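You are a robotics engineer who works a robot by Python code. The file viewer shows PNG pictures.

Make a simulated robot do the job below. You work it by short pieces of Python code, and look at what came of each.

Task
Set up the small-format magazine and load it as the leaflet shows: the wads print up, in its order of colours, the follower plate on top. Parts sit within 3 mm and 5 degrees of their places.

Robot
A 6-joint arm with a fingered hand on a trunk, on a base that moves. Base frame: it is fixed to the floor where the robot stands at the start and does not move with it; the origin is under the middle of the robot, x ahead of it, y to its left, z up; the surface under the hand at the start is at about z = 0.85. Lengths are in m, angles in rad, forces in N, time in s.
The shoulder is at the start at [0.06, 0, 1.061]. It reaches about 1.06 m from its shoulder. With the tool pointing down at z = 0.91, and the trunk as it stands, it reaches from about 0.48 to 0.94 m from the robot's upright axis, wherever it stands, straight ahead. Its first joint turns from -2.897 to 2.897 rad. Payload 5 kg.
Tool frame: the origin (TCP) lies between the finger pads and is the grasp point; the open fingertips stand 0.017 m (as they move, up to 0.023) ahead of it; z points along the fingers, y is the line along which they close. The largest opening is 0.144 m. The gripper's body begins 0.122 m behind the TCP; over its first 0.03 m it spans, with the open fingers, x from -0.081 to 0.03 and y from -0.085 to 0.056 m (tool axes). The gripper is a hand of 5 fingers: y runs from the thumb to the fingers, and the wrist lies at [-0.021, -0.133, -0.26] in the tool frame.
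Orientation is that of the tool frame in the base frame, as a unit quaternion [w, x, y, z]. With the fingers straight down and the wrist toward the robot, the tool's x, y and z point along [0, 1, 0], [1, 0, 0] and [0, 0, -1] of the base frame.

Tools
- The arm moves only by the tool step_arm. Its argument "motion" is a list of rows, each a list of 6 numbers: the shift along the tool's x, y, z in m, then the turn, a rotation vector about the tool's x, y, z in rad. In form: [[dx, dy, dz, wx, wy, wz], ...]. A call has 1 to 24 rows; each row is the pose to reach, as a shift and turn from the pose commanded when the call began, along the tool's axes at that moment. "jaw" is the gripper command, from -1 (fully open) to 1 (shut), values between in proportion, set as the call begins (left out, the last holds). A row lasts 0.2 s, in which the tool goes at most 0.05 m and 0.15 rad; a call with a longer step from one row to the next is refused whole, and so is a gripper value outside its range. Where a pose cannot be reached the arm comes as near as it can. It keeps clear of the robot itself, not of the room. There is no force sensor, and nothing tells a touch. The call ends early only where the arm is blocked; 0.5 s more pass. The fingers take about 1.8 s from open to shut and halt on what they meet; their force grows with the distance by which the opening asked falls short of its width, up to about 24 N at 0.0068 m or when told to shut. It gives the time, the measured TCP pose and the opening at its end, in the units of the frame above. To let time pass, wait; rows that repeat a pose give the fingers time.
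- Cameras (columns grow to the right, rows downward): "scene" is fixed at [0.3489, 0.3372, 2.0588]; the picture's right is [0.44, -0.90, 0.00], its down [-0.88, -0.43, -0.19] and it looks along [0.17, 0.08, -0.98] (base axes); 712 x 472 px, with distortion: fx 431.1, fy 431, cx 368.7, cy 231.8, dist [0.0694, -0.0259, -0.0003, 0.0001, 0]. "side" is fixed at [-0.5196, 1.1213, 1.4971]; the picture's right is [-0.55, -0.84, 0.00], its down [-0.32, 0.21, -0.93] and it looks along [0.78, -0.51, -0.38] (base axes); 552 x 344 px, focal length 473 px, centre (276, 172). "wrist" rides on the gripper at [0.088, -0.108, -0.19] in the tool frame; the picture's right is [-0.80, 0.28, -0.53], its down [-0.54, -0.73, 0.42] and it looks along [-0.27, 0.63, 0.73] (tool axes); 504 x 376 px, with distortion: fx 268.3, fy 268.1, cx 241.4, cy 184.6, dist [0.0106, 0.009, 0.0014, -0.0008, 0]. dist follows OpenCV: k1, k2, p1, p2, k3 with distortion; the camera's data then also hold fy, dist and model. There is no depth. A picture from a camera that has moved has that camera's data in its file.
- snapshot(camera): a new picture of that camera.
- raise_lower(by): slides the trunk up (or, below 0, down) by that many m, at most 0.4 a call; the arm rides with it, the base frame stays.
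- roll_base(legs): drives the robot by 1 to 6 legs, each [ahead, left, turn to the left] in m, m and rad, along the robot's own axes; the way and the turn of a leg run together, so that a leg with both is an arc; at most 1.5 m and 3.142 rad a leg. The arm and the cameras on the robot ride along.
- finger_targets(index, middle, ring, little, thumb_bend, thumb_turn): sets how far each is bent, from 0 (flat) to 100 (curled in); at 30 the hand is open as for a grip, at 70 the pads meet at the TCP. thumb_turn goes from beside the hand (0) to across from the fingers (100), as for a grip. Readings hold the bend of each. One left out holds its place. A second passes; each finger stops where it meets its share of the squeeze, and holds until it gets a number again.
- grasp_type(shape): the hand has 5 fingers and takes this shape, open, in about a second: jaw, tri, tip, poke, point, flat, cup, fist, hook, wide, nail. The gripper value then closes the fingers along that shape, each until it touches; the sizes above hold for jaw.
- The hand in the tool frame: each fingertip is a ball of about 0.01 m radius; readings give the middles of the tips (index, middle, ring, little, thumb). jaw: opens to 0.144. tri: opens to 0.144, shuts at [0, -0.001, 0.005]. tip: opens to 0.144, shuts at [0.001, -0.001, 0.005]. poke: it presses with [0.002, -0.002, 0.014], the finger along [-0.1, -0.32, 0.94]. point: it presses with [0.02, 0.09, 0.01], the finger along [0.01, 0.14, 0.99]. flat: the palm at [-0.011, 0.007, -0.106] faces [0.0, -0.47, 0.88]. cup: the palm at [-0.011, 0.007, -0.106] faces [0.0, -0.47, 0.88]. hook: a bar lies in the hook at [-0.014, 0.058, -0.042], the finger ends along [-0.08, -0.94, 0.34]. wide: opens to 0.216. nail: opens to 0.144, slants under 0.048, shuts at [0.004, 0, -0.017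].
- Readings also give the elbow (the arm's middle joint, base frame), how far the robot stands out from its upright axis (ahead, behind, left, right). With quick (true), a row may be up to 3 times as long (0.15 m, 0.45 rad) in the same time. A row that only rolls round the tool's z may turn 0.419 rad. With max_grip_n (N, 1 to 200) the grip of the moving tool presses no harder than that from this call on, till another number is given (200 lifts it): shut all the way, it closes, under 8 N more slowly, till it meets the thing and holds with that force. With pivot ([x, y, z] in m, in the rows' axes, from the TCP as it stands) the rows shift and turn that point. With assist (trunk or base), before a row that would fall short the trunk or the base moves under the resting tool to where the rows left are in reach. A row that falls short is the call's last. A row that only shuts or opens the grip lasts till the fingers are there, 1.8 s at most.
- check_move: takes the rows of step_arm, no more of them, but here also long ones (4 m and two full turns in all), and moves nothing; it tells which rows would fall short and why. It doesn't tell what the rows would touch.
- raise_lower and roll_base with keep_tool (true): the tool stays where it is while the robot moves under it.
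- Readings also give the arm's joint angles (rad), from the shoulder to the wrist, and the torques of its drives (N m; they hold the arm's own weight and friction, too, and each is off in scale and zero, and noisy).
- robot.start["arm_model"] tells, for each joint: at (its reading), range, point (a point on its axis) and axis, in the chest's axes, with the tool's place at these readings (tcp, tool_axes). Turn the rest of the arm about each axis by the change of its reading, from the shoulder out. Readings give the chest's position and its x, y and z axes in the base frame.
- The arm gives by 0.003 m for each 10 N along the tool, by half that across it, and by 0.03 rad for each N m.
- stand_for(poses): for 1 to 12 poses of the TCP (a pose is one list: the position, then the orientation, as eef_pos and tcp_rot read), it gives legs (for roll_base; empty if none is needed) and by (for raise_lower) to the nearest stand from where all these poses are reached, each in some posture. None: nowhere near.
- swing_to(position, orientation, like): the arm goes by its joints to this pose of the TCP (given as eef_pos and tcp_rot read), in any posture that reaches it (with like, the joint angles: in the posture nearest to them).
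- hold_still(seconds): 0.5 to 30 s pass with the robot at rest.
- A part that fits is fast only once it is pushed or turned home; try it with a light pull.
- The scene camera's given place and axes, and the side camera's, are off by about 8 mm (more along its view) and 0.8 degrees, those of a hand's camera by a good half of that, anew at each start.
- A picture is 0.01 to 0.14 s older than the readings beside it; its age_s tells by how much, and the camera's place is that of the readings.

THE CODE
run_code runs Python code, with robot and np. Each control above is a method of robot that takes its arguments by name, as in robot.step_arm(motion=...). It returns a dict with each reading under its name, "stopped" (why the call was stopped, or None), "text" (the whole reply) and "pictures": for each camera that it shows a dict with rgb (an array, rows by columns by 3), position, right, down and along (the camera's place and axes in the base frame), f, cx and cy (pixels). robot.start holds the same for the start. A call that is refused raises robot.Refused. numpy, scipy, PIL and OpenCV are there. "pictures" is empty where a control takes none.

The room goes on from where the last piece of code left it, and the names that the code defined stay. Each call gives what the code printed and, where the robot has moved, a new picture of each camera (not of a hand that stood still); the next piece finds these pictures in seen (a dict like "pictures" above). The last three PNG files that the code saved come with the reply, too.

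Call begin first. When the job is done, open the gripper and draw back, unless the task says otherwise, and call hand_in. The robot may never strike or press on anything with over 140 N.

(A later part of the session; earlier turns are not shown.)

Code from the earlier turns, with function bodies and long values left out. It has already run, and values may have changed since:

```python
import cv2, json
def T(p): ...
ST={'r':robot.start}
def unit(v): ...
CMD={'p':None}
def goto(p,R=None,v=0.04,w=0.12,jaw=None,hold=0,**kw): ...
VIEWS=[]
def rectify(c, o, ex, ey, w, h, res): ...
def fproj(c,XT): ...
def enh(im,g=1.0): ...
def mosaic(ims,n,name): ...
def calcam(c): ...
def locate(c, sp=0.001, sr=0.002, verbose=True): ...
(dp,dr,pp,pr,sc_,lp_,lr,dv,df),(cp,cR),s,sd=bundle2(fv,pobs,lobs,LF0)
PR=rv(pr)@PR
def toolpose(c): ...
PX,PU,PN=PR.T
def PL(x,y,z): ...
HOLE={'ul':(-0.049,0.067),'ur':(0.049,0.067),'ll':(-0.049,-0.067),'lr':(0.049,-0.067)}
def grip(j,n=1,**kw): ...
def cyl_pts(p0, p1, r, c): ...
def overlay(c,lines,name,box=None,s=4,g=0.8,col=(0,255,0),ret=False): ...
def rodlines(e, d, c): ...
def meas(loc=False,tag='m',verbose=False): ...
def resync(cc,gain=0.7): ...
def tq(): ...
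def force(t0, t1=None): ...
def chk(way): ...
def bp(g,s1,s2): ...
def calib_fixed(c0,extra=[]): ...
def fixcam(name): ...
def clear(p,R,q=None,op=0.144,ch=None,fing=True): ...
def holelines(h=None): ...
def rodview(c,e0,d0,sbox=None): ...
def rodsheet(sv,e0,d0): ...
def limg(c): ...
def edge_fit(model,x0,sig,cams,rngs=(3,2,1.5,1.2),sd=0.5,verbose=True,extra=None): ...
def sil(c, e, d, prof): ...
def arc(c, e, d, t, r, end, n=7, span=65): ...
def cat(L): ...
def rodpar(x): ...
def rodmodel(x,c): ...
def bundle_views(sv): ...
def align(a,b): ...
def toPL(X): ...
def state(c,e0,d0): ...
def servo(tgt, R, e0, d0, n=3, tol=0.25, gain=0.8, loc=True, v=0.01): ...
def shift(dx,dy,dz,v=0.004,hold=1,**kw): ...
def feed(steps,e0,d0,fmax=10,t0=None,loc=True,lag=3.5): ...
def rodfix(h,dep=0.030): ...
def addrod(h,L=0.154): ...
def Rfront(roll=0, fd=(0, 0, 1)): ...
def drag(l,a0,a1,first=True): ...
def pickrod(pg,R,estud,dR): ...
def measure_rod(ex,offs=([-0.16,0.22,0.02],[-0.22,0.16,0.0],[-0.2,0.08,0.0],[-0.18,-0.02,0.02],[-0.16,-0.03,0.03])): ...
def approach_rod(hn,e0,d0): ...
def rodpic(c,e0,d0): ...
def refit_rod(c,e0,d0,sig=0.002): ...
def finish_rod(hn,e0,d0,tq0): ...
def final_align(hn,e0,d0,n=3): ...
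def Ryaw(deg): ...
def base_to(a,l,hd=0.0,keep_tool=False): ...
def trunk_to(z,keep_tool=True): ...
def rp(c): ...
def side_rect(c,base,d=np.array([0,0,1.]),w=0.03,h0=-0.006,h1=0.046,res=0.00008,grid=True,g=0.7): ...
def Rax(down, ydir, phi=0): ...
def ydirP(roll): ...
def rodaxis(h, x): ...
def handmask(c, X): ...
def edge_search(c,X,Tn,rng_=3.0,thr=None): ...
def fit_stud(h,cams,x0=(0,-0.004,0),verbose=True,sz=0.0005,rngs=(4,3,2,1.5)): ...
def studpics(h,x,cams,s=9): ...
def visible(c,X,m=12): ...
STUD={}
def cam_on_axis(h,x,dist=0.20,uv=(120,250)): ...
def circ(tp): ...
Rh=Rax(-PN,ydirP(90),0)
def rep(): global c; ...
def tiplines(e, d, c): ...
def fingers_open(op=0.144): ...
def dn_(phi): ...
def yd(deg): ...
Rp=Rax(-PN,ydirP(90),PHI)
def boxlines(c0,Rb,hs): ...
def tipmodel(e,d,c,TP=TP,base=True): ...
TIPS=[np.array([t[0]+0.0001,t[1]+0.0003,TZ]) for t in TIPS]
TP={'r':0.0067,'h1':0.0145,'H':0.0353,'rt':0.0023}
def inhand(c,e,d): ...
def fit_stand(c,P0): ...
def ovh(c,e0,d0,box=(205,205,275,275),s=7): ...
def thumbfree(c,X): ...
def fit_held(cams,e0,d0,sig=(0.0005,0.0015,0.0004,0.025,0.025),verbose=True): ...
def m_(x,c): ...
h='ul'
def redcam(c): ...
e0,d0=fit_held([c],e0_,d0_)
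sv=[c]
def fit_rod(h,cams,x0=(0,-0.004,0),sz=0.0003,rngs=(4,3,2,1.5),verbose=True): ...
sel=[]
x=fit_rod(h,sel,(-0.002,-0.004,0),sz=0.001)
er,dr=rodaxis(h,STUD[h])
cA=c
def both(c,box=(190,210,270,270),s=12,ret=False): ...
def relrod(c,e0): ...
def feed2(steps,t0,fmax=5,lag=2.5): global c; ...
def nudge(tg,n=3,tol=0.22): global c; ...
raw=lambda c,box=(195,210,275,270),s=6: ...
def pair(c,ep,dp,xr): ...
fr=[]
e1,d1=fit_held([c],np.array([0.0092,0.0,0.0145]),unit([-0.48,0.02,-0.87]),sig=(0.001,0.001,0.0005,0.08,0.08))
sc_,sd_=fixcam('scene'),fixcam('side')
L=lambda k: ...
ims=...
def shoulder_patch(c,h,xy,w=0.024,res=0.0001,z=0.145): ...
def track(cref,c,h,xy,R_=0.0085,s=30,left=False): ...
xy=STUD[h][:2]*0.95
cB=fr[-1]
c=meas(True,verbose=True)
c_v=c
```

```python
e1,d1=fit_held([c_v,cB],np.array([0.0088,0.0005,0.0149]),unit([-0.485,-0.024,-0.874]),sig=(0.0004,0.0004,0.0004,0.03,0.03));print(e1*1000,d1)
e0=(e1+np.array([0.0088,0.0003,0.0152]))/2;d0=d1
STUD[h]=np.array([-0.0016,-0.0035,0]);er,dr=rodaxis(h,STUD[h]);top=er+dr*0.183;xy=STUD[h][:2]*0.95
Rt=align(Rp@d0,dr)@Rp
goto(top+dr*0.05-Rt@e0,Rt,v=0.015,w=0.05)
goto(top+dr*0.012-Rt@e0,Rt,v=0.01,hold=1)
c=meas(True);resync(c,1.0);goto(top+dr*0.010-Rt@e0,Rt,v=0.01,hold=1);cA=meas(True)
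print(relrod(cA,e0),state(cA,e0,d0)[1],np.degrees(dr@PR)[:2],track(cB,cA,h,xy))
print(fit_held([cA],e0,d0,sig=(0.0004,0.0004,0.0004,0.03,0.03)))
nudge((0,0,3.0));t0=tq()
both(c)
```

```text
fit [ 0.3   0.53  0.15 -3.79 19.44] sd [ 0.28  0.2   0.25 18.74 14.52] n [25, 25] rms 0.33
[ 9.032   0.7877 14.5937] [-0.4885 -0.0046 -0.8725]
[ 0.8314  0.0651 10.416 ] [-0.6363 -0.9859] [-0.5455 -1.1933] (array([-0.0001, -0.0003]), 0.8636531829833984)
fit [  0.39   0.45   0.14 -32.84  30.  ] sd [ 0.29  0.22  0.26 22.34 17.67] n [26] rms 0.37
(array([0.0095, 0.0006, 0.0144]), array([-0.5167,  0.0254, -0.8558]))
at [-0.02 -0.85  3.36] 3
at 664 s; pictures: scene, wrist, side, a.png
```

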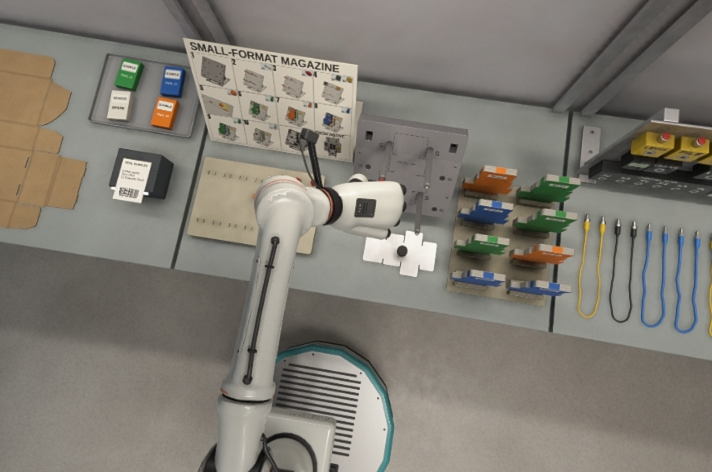

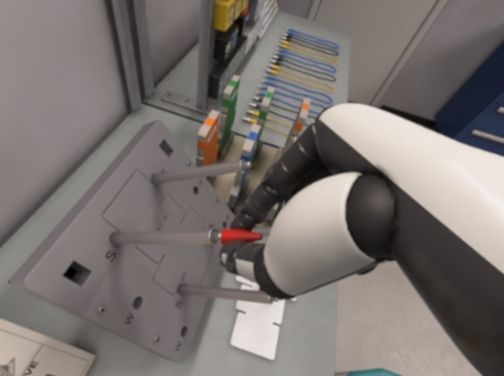

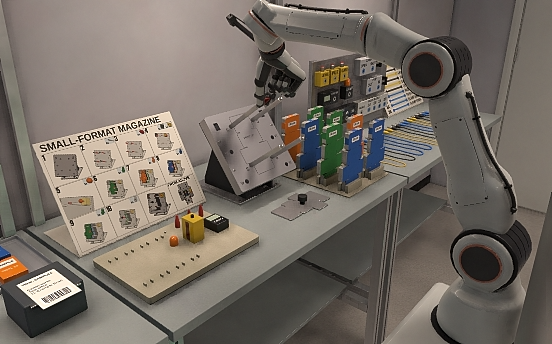

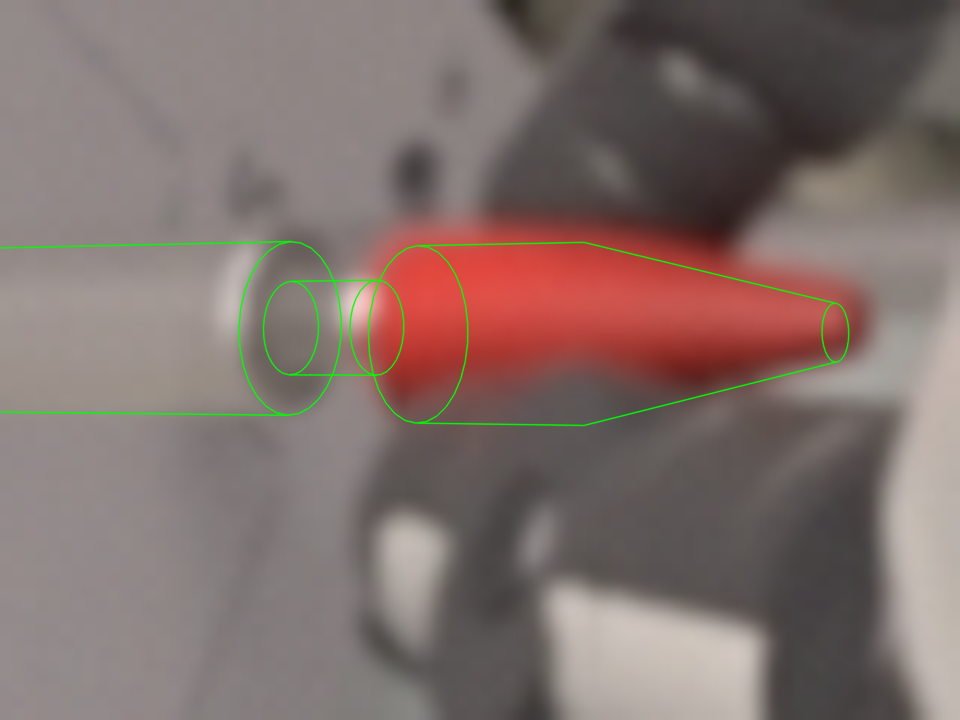

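```python
def redmap(c,box=(212,220,272,255),s=8):
    im=c['rgb'][box[1]:box[3],box[0]:box[2]].astype(np.float32);r=(im[...,0]-im[...,1])/(im[...,0]+im[...,1]+20)
    return cv2.resize(r,None,fx=s,fy=s,interpolation=cv2.INTER_CUBIC)
def tipshift(cref,c):
    A,Bm=redmap(cref),redmap(c);out=[]
    ys,xs=np.where(A>0.25);xl,xr=xs.min(),xs.max()
    for (x0,x1) in ((xl-24,xl+50),(xr-60,xr+24)):
        yy=ys[(xs>x0)&(xs<x1)];y0=max(yy.min()-24,32);y1=yy.min()+72;x0=max(x0,32);x1=min(x1,A.shape[1]-32)
        r=cv2.matchTemplate(Bm[y0-32:y1+32,x0-32:x1+32],A[y0:y1,x0:x1],cv2.TM_SQDIFF);lo=cv2.minMaxLoc(r)[2];out+=[(lo[0]-32)/8,(lo[1]-32)/8]
    return np.round(out,1)
def feed3(steps,t0,fmax=8,lag=4,z0=None):
    global c
    for s in steps:
        goto(CMD['p']-dr*s/1000,v=0.003,hold=1);c=meas(True);r_=relrod(c,e0);F=force(t0)@PR;FR.append(c);zc=relrod(dict(tp=CMD['p'],tR=CMD['R']),e0)[2]
        ts=tipshift(cR,c);d_,m=track(cR,c,h,xy,left=True)
        print('cmd %.1f'%zc,np.round(r_,1),'F',np.round(F,1),'rod',np.round(d_*1000,1),'tip px',ts,ST['r']['opening'])
        if F[2]>fmax or r_[2]-zc>lag or abs(ts[1]-ts[3])>2.0 or abs(ts[1])>2.4:break
cR=c;FR=[c];resync(c,1.0)
feed3([1.5,1,1,1,1,1,1,1,1,1],t0)
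mosaic([raw(k,(195,212,275,262),6) for k in FR[-8:]],2,'a.png')
```

```text
cmd 1.9 [ 0.9 -0.6  1.8] F [0.3 0.  0.7] rod [ 0.  -0.1] tip px [-0.4  0.9  0.1  1. ] 0.01
cmd 0.9 [ 0.7 -0.5  0.1] F [ 0.9  0.6 -0.7] rod [-0.5 -0.3] tip px [-0.6  1.   0.2  1.6] 0.0107
cmd -0.1 [ 0.5 -0.9 -0.4] F [ 0.5 -0.3  2.3] rod [-0.9 -0.2] tip px [-0.5  0.8  0.5  1.9] 0.0107
cmd -1.1 [ 0.2 -0.6 -1.6] F [ 0.9 -0.4  3. ] rod [-1.1  0.1] tip px [-0.2  0.8  0.9  1.8] 0.0108
cmd -2.1 [-0.3 -0.3 -2.4] F [0.7 0.5 2.1] rod [-1.2  0.2] tip px [0.  0.2 1.4 0.9] 0.0101
cmd -3.1 [-0.1 -0.3 -3.2] F [ 0.6 -0.2  4.6] rod [-1.1  0. ] tip px [0.5 0.5 2.  0.1] 0.01
cmd -4.1 [-0.1 -0.3 -3. ] F [0.3 0.1 4.4] rod [-1.  0.] tip px [0.4 0.4 1.8 0.6] 0.0088
cmd -5.1 [-0.3 -0.5 -3.3] F [1.  1.  4.6] rod [-1.3 -0.1] tip px [0.4 0.2 1.9 0.8] 0.0088
cmd -6.1 [-0.5 -0.  -3.7] F [0.8 0.5 6.8] rod [-1.5  0.3] tip px [0.5 0.2 1.9 0.8] 0.0088
cmd -7.1 [-0.1  0.3 -4.5] F [1.  0.9 7.9] rod [-1.2  0.5] tip px [0.9 0.5 2.2 0.5] 0.0088
at 670 s; pictures: scene, wrist, side, a.png
```

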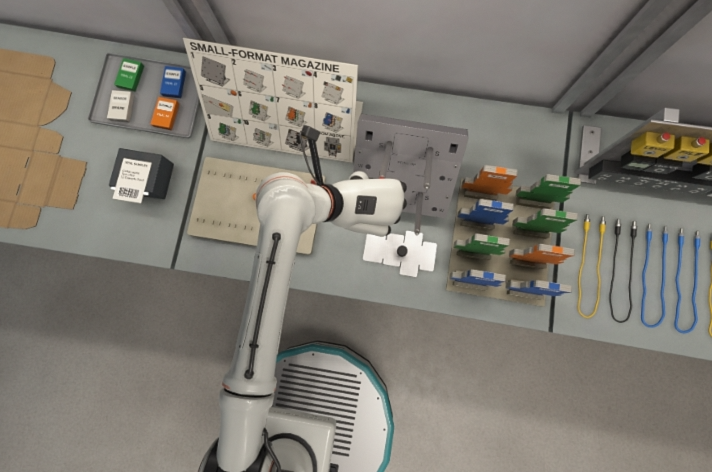

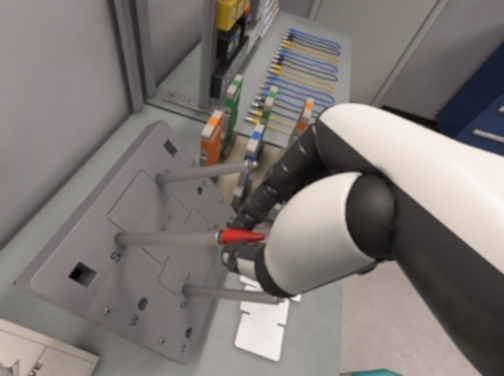

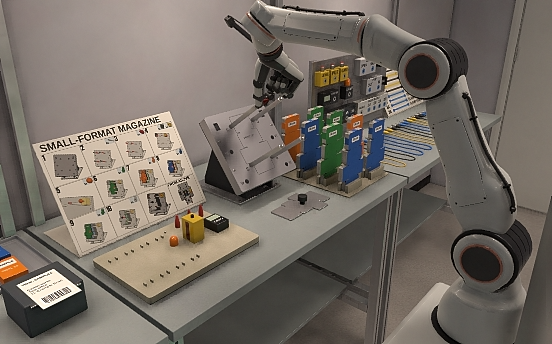

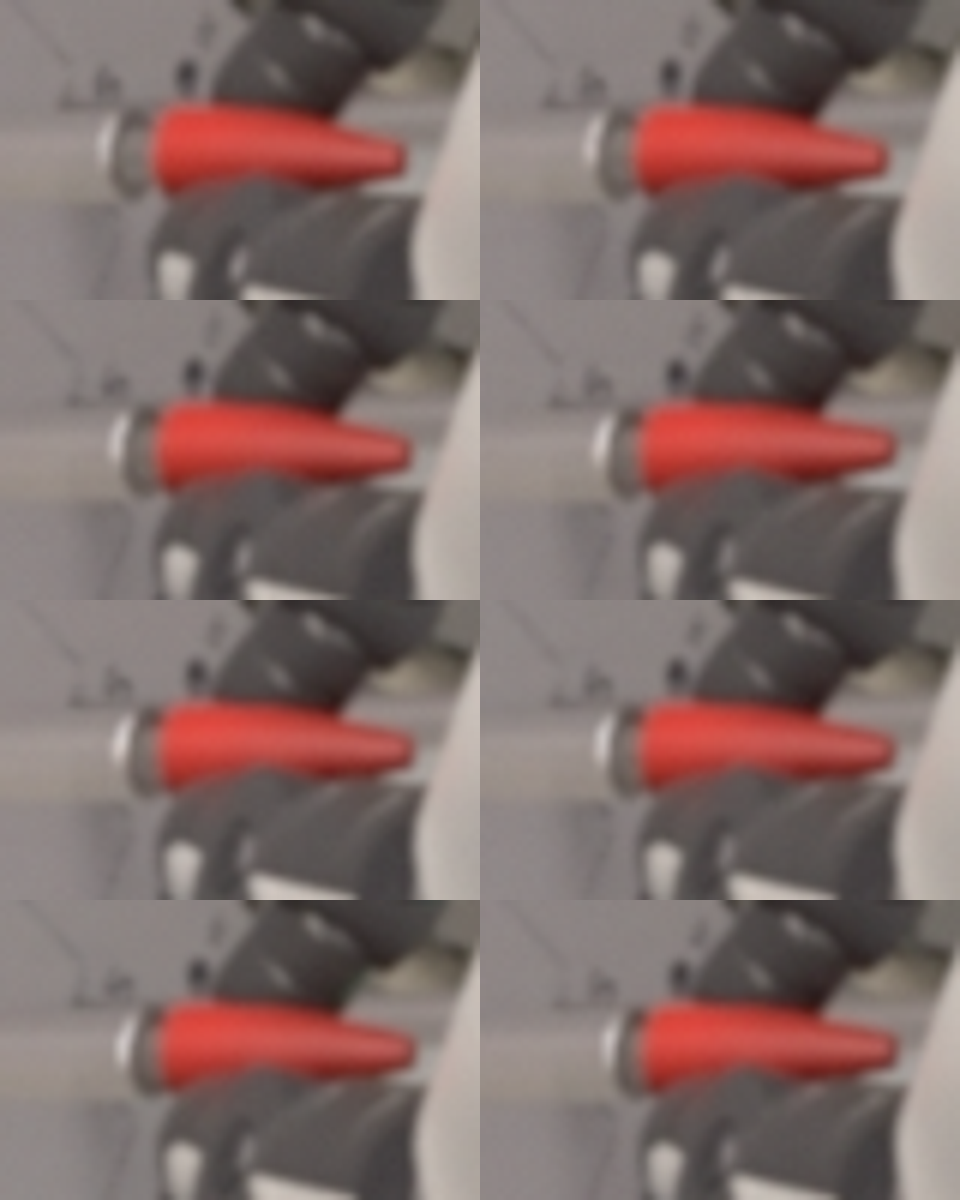

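```python
goto(CMD['p']+dr*0.002,v=0.003,hold=1);c=meas(True);print(relrod(c,e0),force(t0)@PR)
pinv=[calcam(v) for v in VIEWS if v is not None and np.linalg.norm(toolpose(v)[0][:2]-[0.757,0.566])<0.01][-1]
im1=side_rect(pinv,TIPS[0],w=0.024,h0=-0.008,h1=0.016,res=0.00004)
er_,dr_=rodaxis('ul',[-0.0021,-0.0046,0])
im2=side_rect(sv[0],er_+dr_*0.175,dr_,w=0.024,h0=-0.008,h1=0.016,res=0.00004)
im3=side_rect(sel[1],er_+dr_*0.175,dr_,w=0.024,h0=-0.008,h1=0.016,res=0.00004)
im4=side_rect(c,er+dr*0.175,dr,w=0.024,h0=-0.008,h1=0.016,res=0.00004)
mosaic([im1,im2,im3,im4],2,'a.png')
```

```text
[-0.432  -0.0082 -4.1473] [0.5015 0.5599 5.9496]
at 671 s; pictures: scene, wrist, side, a.png
```

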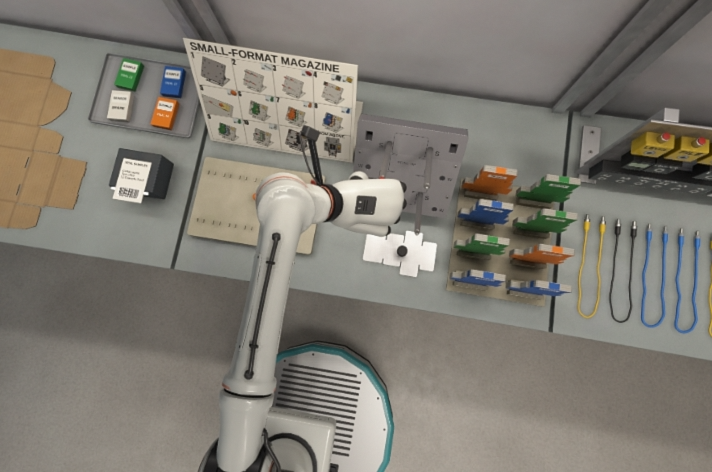

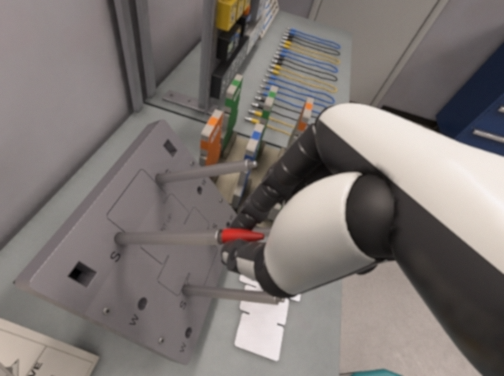

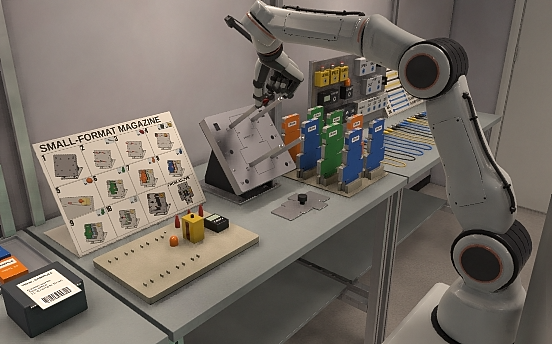

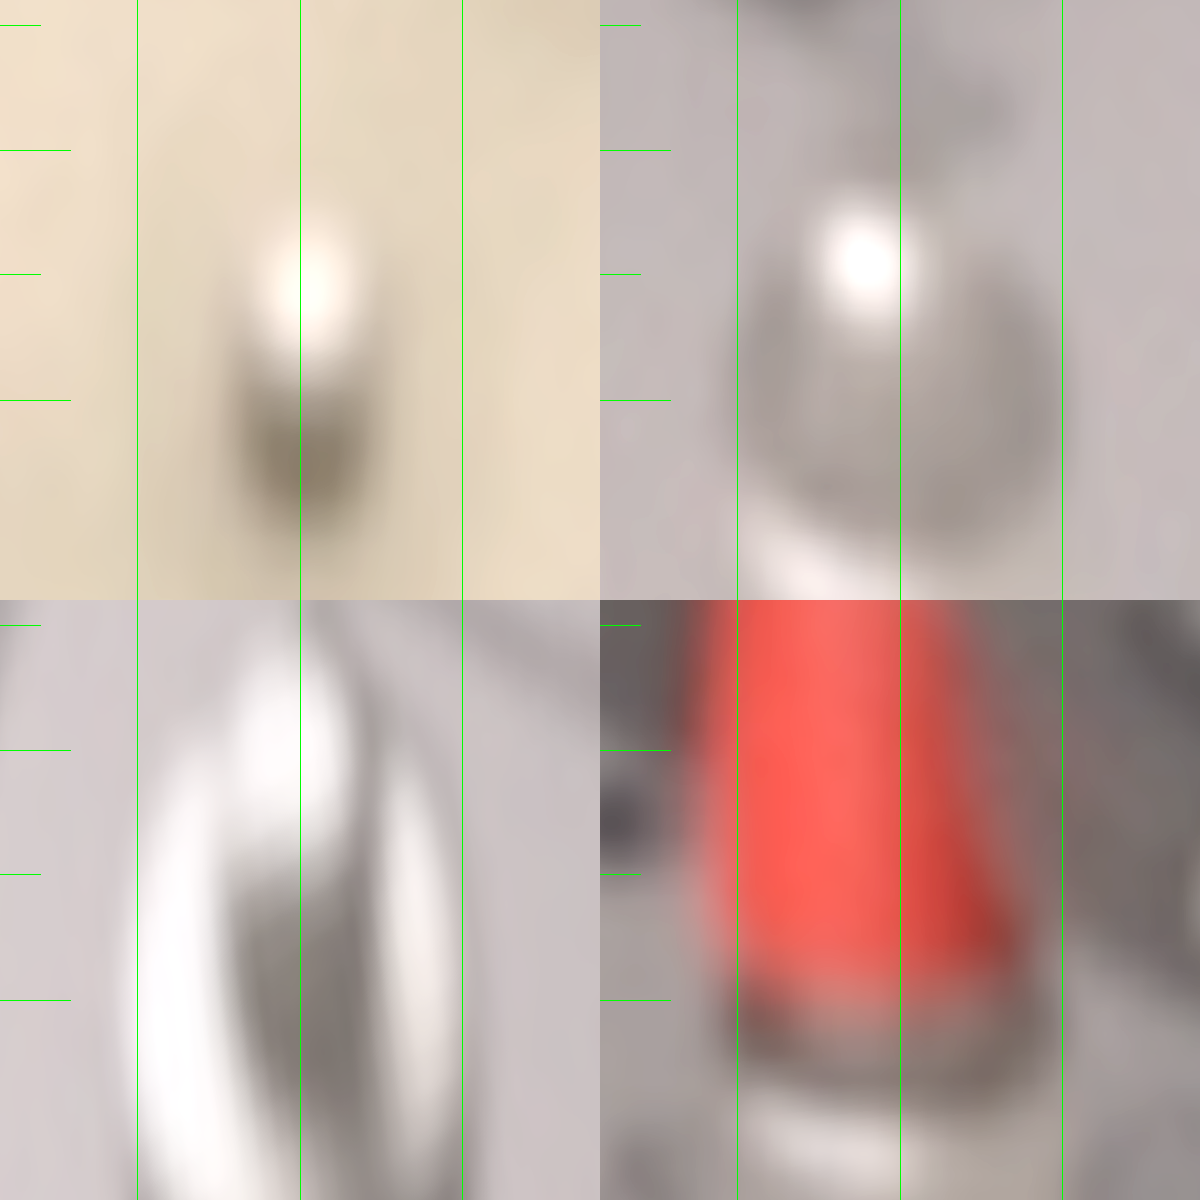

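```python
def gapinfo(c):
    A=redmap(c);ys,xs=np.where(A>0.27);xr=xs.max();yt=ys[xs>xr-16].mean()
    im=c['rgb'][225:250,195:228].astype(np.float32)[...,1];im=cv2.resize(im,None,fx=8,fy=8,interpolation=cv2.INTER_CUBIC);im=cv2.GaussianBlur(im,(0,0),6)
    lo=cv2.minMaxLoc(im)[3]
    return np.round([212+xr/8,220+yt/8,212+xs.min()/8,195+lo[0]/8,225+lo[1]/8,212+xr/8-(195+lo[0]/8)],1)
for k in FR:print(gapinfo(k))
grip(1.0,3,max_grip_n=24);c=meas(True);print('grip',ST['r']['opening'],gapinfo(c),relrod(c,e0),force(t0)@PR)
FR2=[c];g0=gapinfo(c)
for i in range(9):
    goto(CMD['p']-dr*0.001,v=0.003,hold=1);c=meas(True);F=force(t0)@PR;g=gapinfo(c);FR2.append(c)
    print(np.round(relrod(c,e0),1),'F',np.round(F,1),g,ST['r']['opening'],np.round(track(cR,c,h,xy,left=True)[0]*1000,1))
    if F[2]>16 or g[0]-g0[0]>2.8 or abs(g[1]-g0[1])>2.5 or ST['r']['opening']<0.0065:break
mosaic([raw(k,(195,212,275,262),6) for k in FR2[-8:]],2,'a.png')
```

```text
[261.8 236.5 220.2 219.5 235.2  42.2]
[261.9 237.7 220.2 210.5 235.1  51.4]
[262.  238.3 220.  212.2 235.   49.8]
[262.1 238.4 220.2 212.2 235.5  49.9]
[262.5 238.3 220.4 213.1 236.5  49.4]
[263.  237.5 220.8 214.2 235.4  48.8]
[263.8 236.5 221.5 215.  235.6  48.8]
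[263.4 237.  221.2 215.  235.6  48.4]
[263.5 237.2 221.4 215.2 235.1  48.2]
[263.5 237.2 221.4 215.4 235.9  48.1]
[263.9 236.9 221.6 216.4 235.1  47.5]
grip 0.0087 [260.1 231.4 217.2 212.1 235.5  48. ] [ 0.1989  0.0748 -2.8149] [ 1.4962 -1.0314 10.3627]
[-0.1  0.1 -4.8] F [0.9 1.  5.4] [263.5 236.7 221.1 216.2 235.1  47.2] 0.0083 [-1.5  0.9]
at 672 s; pictures: scene, wrist, side, a.png
```

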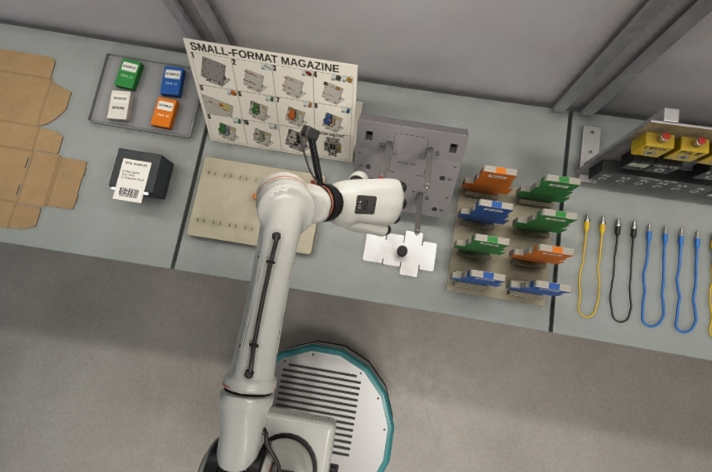

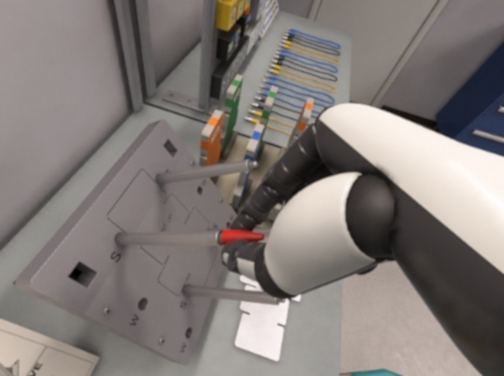

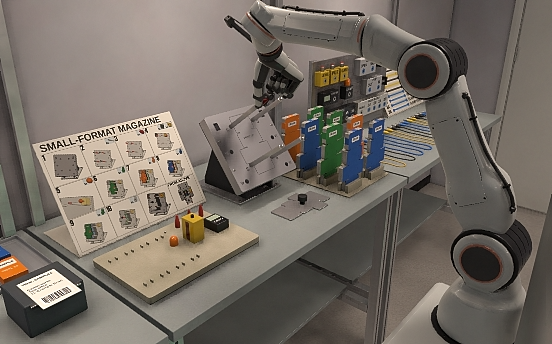

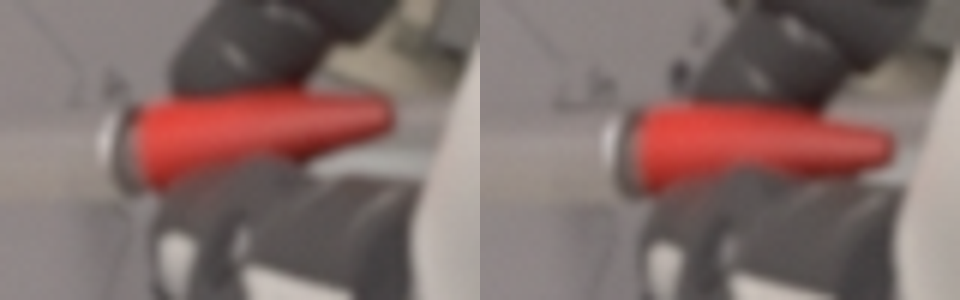

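```python
FR2=[c];g0=gapinfo(c)
for i in range(9):
    goto(CMD['p']-dr*0.001,v=0.003,hold=1);c=meas(True);F=force(t0)@PR;g=gapinfo(c);FR2.append(c)
    print(np.round(relrod(c,e0),1),'F',np.round(F,1),g,ST['r']['opening'],np.round(track(cR,c,h,xy,left=True)[0]*1000,1))
    if F[2]>16 or g[0]-g0[0]>2.8 or abs(g[1]-g0[1])>2.5 or ST['r']['opening']<0.0065:break
mosaic([raw(k,(195,212,275,262),6) for k in FR2[-8:]],2,'a.png')
```

```text
[ 0.3  0.7 -4.7] F [-0.4 -0.3  8.8] [263.1 236.8 220.6 215.9 235.9  47.2] 0.0084 [-0.6  1.9]
[ 0.2  0.8 -5. ] F [ 1.1 -0.  10.9] [263.2 236.9 220.9 216.2 234.4  47. ] 0.0084 [-0.6  2.2]
[ 0.7  1.  -5.2] F [0.7 0.9 9.8] [263.2 236.7 220.9 216.4 234.5  46.9] 0.0087 [-0.2  2.4]
[ 0.5  0.9 -5.4] F [ 1.   0.7 11.2] [263.1 236.6 220.9 216.2 234.6  46.9] 0.0087 [-0.4  2.5]
[ 0.1  0.9 -5.5] F [ 1.4  1.  12.6] [263.4 236.4 221.  216.5 235.6  46.9] 0.0087 [-0.5  2.3]
[ 0.5  1.  -6. ] F [ 1.4  0.4 16.8] [263.6 236.4 221.1 217.1 234.1  46.5] 0.0087 [0.1 2.6]
at 675 s; pictures: scene, wrist, side, a.png
```

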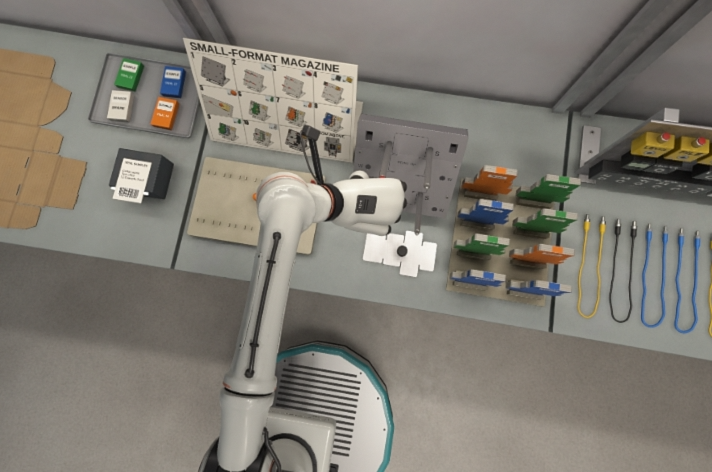

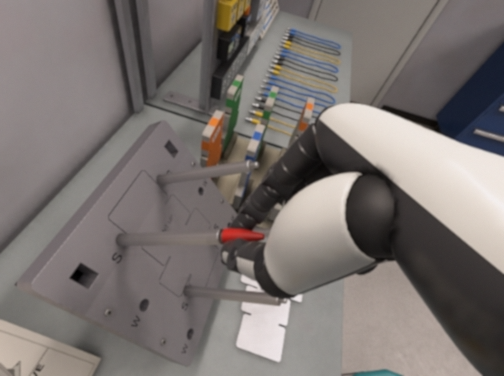

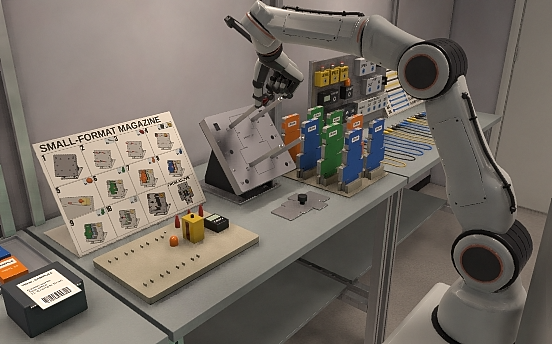

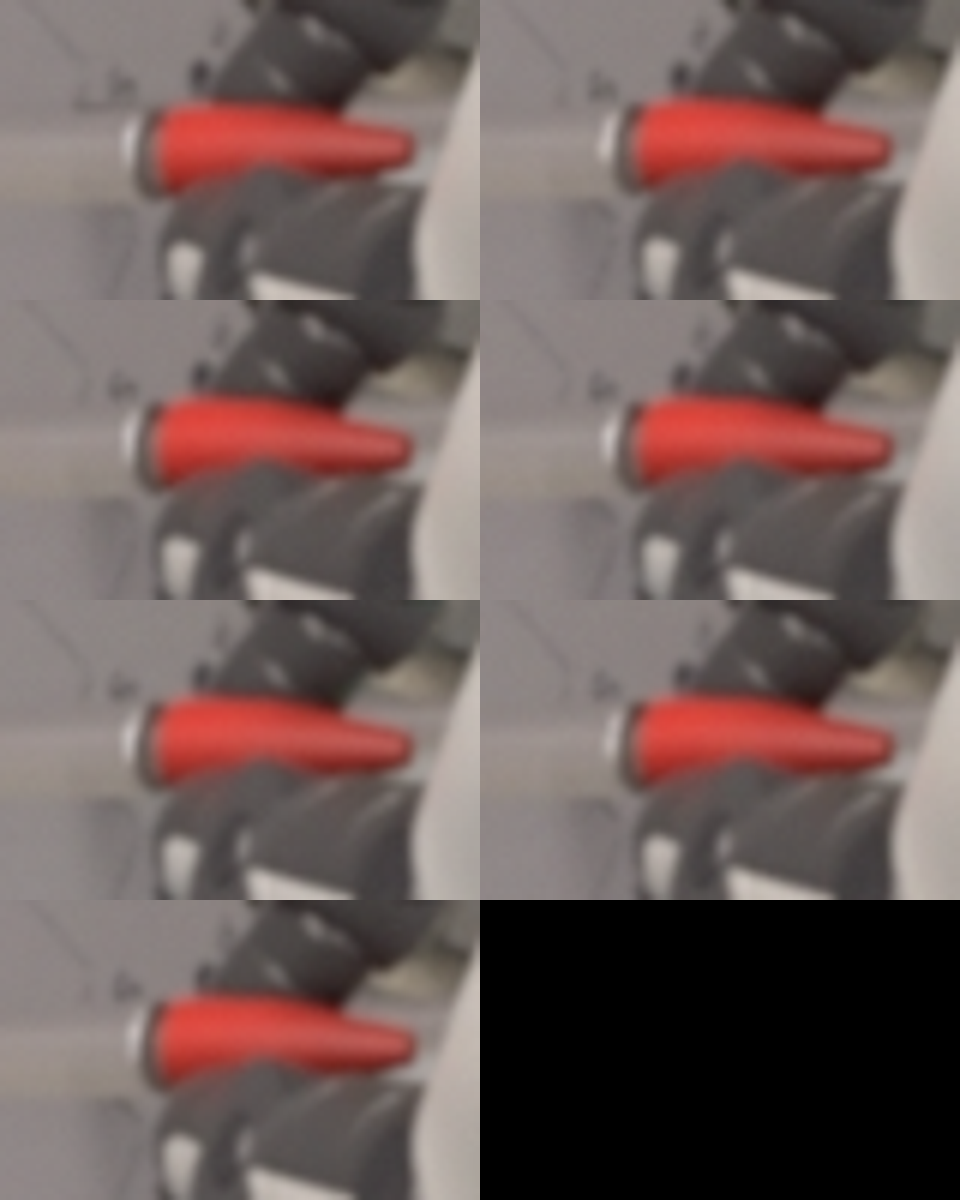

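```python
FR3=[]
for s in (2,2,2,2,1.5,1.5,1,1,1,1,1,2,3):
    goto(CMD['p']+dr*s/1000,v=0.003,hold=1);c=meas(True);F=force(t0)@PR;g=gapinfo(c);FR3.append(c)
    print('cmd %.1f'%relrod(dict(tp=CMD['p'],tR=CMD['R']),e0)[2],np.round(relrod(c,e0),1),'F',np.round(F,1),g,ST['r']['opening'],np.round(track(cR,c,h,xy,left=True)[0]*1000,1))
mosaic([raw(k,(195,212,275,262),6) for k in FR3[-10:]],2,'a.png')
```

```text
cmd -10.1 [ 1.   0.7 -6. ] F [1.9 1.5 9.6] [263.5 236.3 220.9 217.  233.8  46.5] 0.0087 [0.4 2.4]
cmd -8.1 [ 0.5  0.4 -5.8] F [ 0.5 -0.2 10.2] [263.  236.4 220.5 216.5 235.5  46.5] 0.0087 [-0.2  2.3]
cmd -6.1 [ 1.   0.1 -5.5] F [1.1 0.9 4.3] [262.4 236.3 220.  216.2 234.1  46.1] 0.0087 [0.3 2.2]
cmd -4.1 [ 0.6 -0.7 -5.1] F [ 0.6 -0.1  1. ] [261.6 236.5 219.4 215.9 234.4  45.8] 0.0087 [0.2 1.5]
cmd -2.6 [ 0.6 -0.5 -3.6] F [-0.1 -0.2 -1.2] [260.6 237.1 218.9 215.5 234.2  45.1] 0.0072 [1.1 0.5]
cmd -1.1 [ 0.5 -0.8 -3. ] F [-0.1 -0.9  0.6] [260.8 237.  218.8 215.5 234.1  45.2] 0.0072 [ 1.6 -0.5]
cmd -0.1 [ 0.5 -0.6 -1.5] F [-0.1 -1.2  1.1] [261.1 236.7 219.2 215.9 234.2  45.2] 0.0084 [ 2.9 -2.4]
cmd 0.9 [ 0.4 -1.1 -0.9] F [-0.1 -0.9  0.3] [261.2 237.1 219.4 216.1 233.6  45.1] 0.0074 [ 3. -3.]
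cmd 1.9 [ 0.7 -0.6  0.3] F [ 0.4 -0.1 -1.3] [261.4 237.1 219.4 216.1 234.1  45.2] 0.0073 [ 3. -3.]
cmd 2.9 [ 0.6 -0.6  1.9] F [ 0.1 -1.1  0.3] [261.2 237.1 219.5 216.1 234.1  45.1] 0.0073 [ 0.2 -0.9]
cmd 3.9 [-0.5 -1.3  2.2] F [ 0.8 -0.2 -1.1] [261.5 238.  219.5 216.1 234.6  45.4] 0.009 [-3.  -2.7]
cmd 5.9 [-0.2 -0.7  4.8] F [ 0.1 -1.4  1.7] [261.9 235.4 219.6 215.4 235.4  46.5] 0.008 [-0.5 -3. ]
cmd 8.9 [ 0.  -1.8  7.4] F [-0.3 -1.1  1. ] [262.  236.6 220.1 215.4 237.   46.6] 0.007 [-3.  -2.6]
at 684 s; pictures: scene, wrist, side, a.png
```

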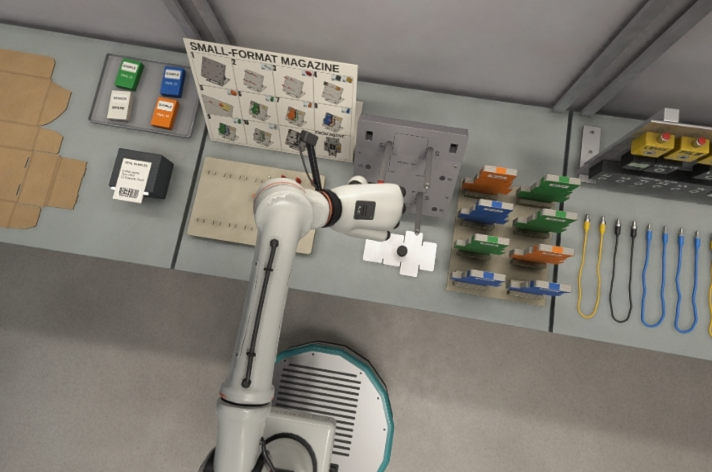

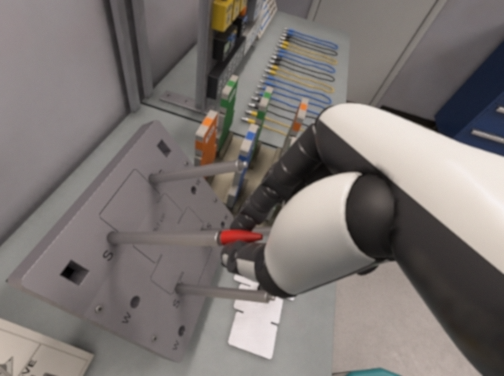

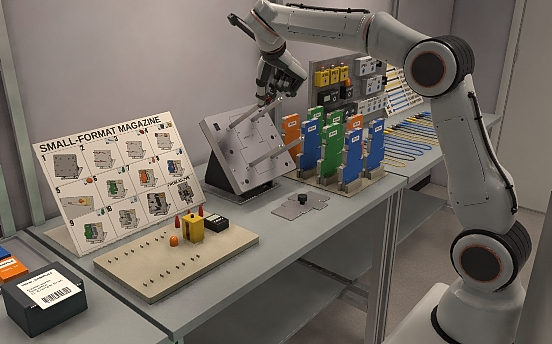

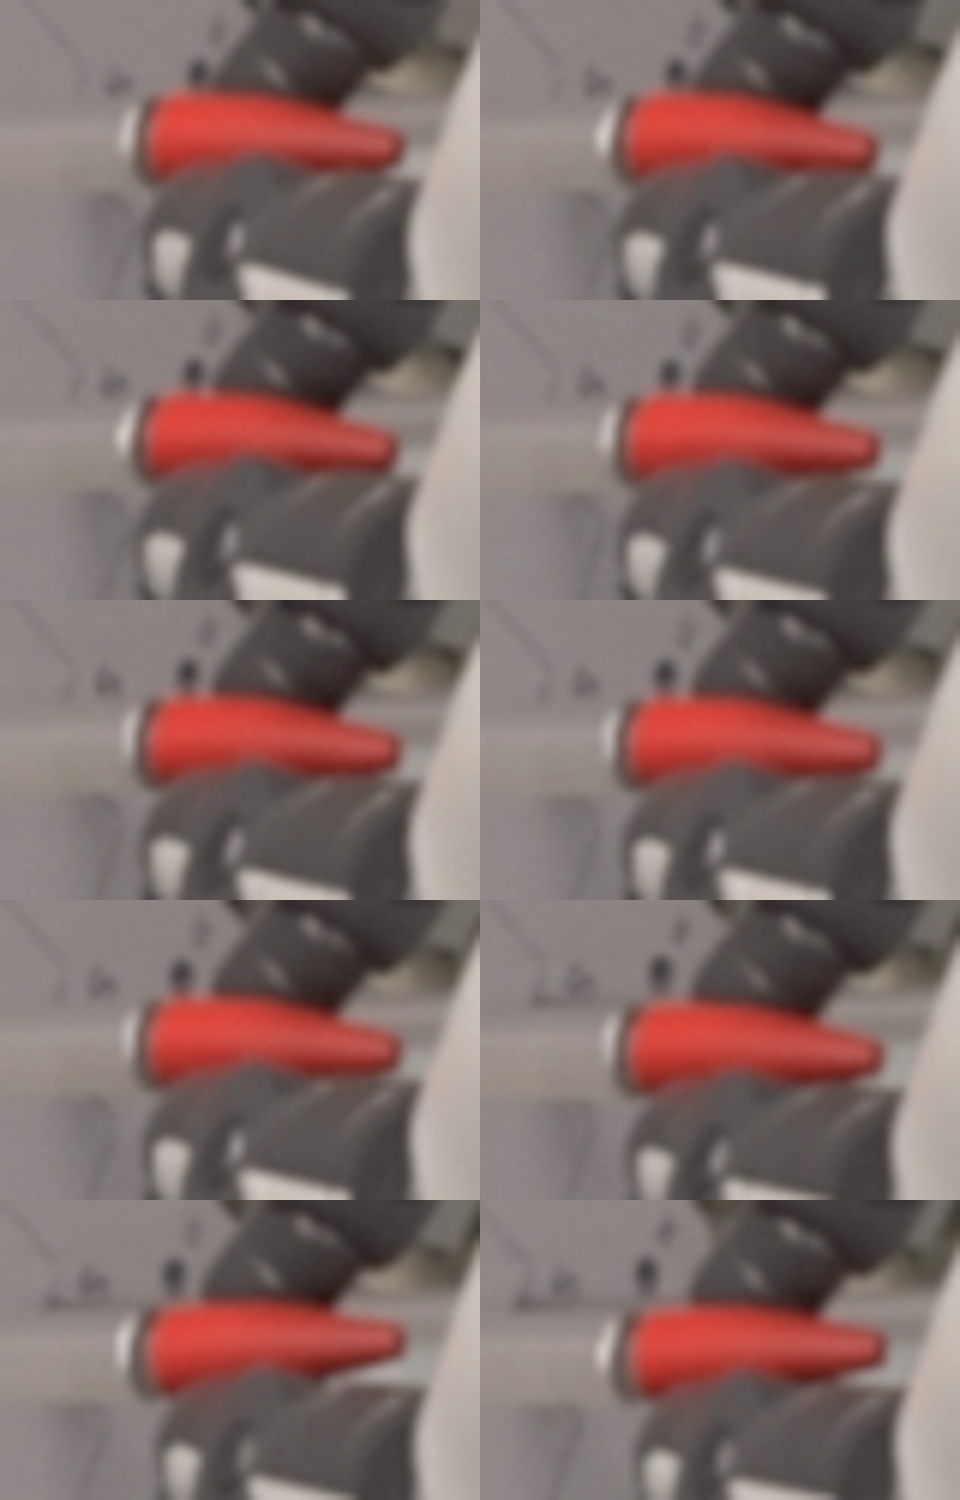

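```python
FR4=[]
goto(CMD['p']+PU*0.0015,v=0.003)
for s in (3,3,3,3,2,2,2,2,2,1.5,1.5,1.5,1.5,1.5):
    goto(CMD['p']-dr*s/1000,v=0.003,hold=1);c=meas(True);F=force(t0)@PR;g=gapinfo(c);FR4.append(c)
    print('cmd %.1f'%relrod(dict(tp=CMD['p'],tR=CMD['R']),e0)[2],np.round(relrod(c,e0),1),'F',np.round(F,1),g,ST['r']['opening'],np.round(track(cR,c,h,xy,left=True)[0]*1000,1))
    if F[2]>25 or g[0]>266.3 or abs(g[1]-236.7)>3.5 or ST['r']['opening']<0.0055:break
mosaic([raw(k,(195,212,275,262),6) for k in FR4[-10:]],2,'a.png')
```

```text
cmd 5.8 [0.2 0.4 5.3] F [ 0.2 -1.9  2.9] [261.9 236.5 219.9 215.4 236.6  46.5] 0.0071 [-3. -3.]
cmd 2.8 [-0.4  1.1  2. ] F [ 0.7  0.1 -1. ] [261.8 236.5 220.1 215.4 236.8  46.4] 0.0071 [ 3. -3.]
cmd -0.2 [ 0.   0.6 -1. ] F [ 0.5 -1.1  0.4] [261.9 236.5 220.  215.4 236.5  46.5] 0.0071 [ 0.7 -2.3]
cmd -3.2 [ 0.1  0.8 -4. ] F [-0.4 -0.9  0.8] [261.9 236.5 220.  215.4 236.5  46.5] 0.0071 [-1.4  1.3]
cmd -5.2 [ 1.1  1.3 -4.8] F [0.9 0.5 2.2] [262.6 235.5 220.5 216.2 234.6  46.4] 0.0088 [0.3 2.2]
cmd -7.2 [ 0.7  1.9 -5.1] F [1.2 0.7 5.3] [263.  234.9 220.6 216.2 234.4  46.8] 0.0074 [-0.2  3. ]
cmd -9.2 [ 1.2  2.7 -5.5] F [1.  0.7 9.2] [263.4 234.7 221.  217.  233.4  46.4] 0.0074 [0.6 3. ]
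cmd -11.2 [ 0.8  3.1 -6.3] F [ 1.5  0.  12.3] [263.5 234.7 221.1 217.  235.1  46.5] 0.0074 [-0.8  3. ]
cmd -13.2 [ 0.6  2.2 -8.4] F [ 1.8  1.  10.5] [263.5 234.7 221.2 219.2 234.4  44.2] 0.0074 [-0.3  3. ]
cmd -14.7 [ 0.9  3.  -9.5] F [ 0.6  0.3 11.4] [263.4 234.3 222.  220.4 235.4  43. ] 0.0074 [0.3 3. ]
cmd -16.2 [  0.8   2.7 -10.1] F [ 1.5  0.5 13.2] [263.5 234.3 222.4 221.  235.8  42.5] 0.0074 [0.2 3. ]
cmd -17.7 [  0.9   3.5 -10.1] F [ 1.2  1.  16. ] [263.8 234.5 222.5 221.1 234.6  42.6] 0.0076 [0.3 3. ]
cmd -19.2 [  0.7   3.9 -10.5] F [ 2.4  1.1 20.2] [263.6 234.2 222.6 221.1 235.2  42.5] 0.0077 [-0.4  3. ]
cmd -20.7 [  0.3   3.4 -12.5] F [ 2.2  2.1 16.4] [266.2 233.5 224.9 223.6 235.8  42.6] 0.008 [-0.5  3. ]
at 693 s; pictures: scene, wrist, side, a.png
```

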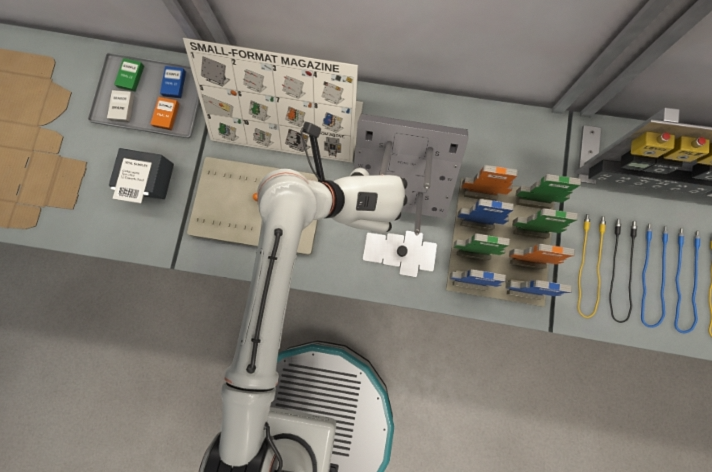

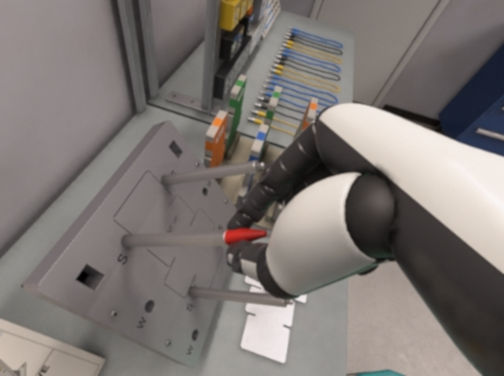

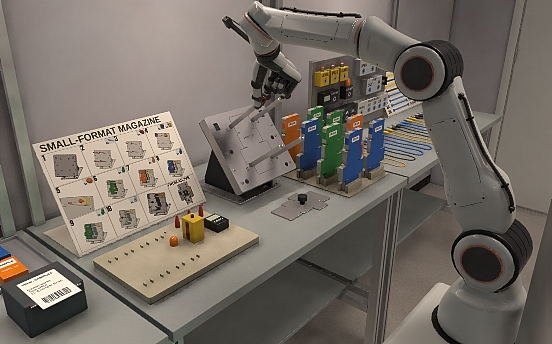

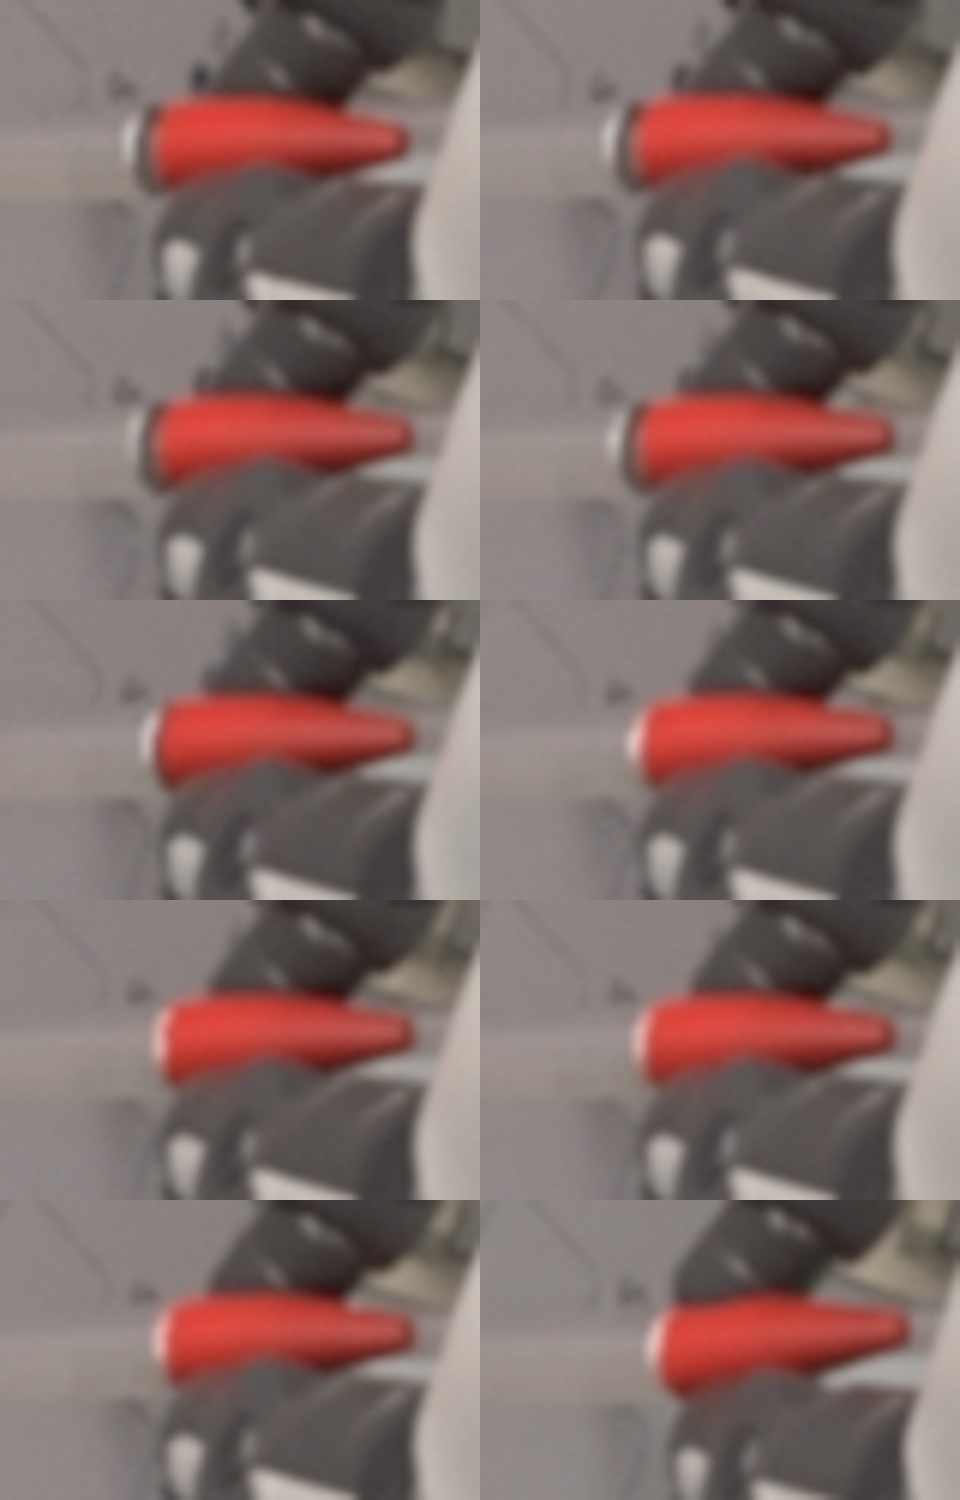

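```python
goto(CMD['p']+dr*0.005,v=0.003,hold=1);c=meas(True);print(relrod(c,e0),force(t0)@PR,gapinfo(c))
grip(0.62,5);c=meas(True);print(relrod(c,e0),force(t0)@PR,gapinfo(c));cO=c
goto(CMD['p']+dr*0.05,v=0.01,hold=1);c=meas(True,verbose=True)
def tipped(h,x,c):
    e,d=rodaxis(h,x);return cyl_pts(e+d*0.03,e+d*0.175,0.0065,c)[:2]+tiplines(e+d*0.175,d,c)
def fit_tipped(h,cams,x0=(0,-0.003,0),verbose=True):
    def model(x,c):
        e,d=rodaxis(h,x);return tipmodel(e+d*0.175,d,c,TP,base=False)
    for k in cams:k['mask']=True;k['thr']=0.01
    return edge_fit(model,x0,[0.004,0.004,0.002],cams,rngs=(5,3,2,1.5),verbose=verbose)
cw=c
goto(PL(-0.04,-0.06,0.235),Rh,v=0.02,w=0.08,hold=1);c=meas(True)
x=fit_tipped(h,[cw,c],(-0.002,-0.001,0))
def tippics(h,x,cams,s=8,hw=30):
    ims=[]
    for c in cams:
        e,d=rodaxis(h,x);u=fproj(c,e+d*0.185)[0].astype(int);u=np.clip(u,hw,[503-hw,375-hw]);box=(u[0]-hw,u[1]-hw,u[0]+hw,u[1]+hw)
        ims+=[overlay(c,tipped(h,x,c),'',box,s,ret=True),overlay(c,[],'',box,s,ret=True)]
    return ims
mosaic(tippics(h,x,[cw,c]),2,'a.png')
```

```text
[  0.142    3.0856 -11.2788] [ 0.9407  0.0189 12.0864] [264.2 233.4 223.1 221.9 235.8  42.4]
[ -0.7664   0.4915 -16.5158] [ 0.2643 -0.0491 -1.0257] [269.6 235.6 230.6 215.8 235.8  53.9]
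locate n=15 dp [ 0.3   0.23 -0.2 ] dr [-0.02 -0.    0.02] rms 0.12
fit [-2.26 -1.95  2.72] sd [0.14 0.13 0.55] n [20, 19] rms 0.39
at 700 s; pictures: scene, wrist, side, a.png
```

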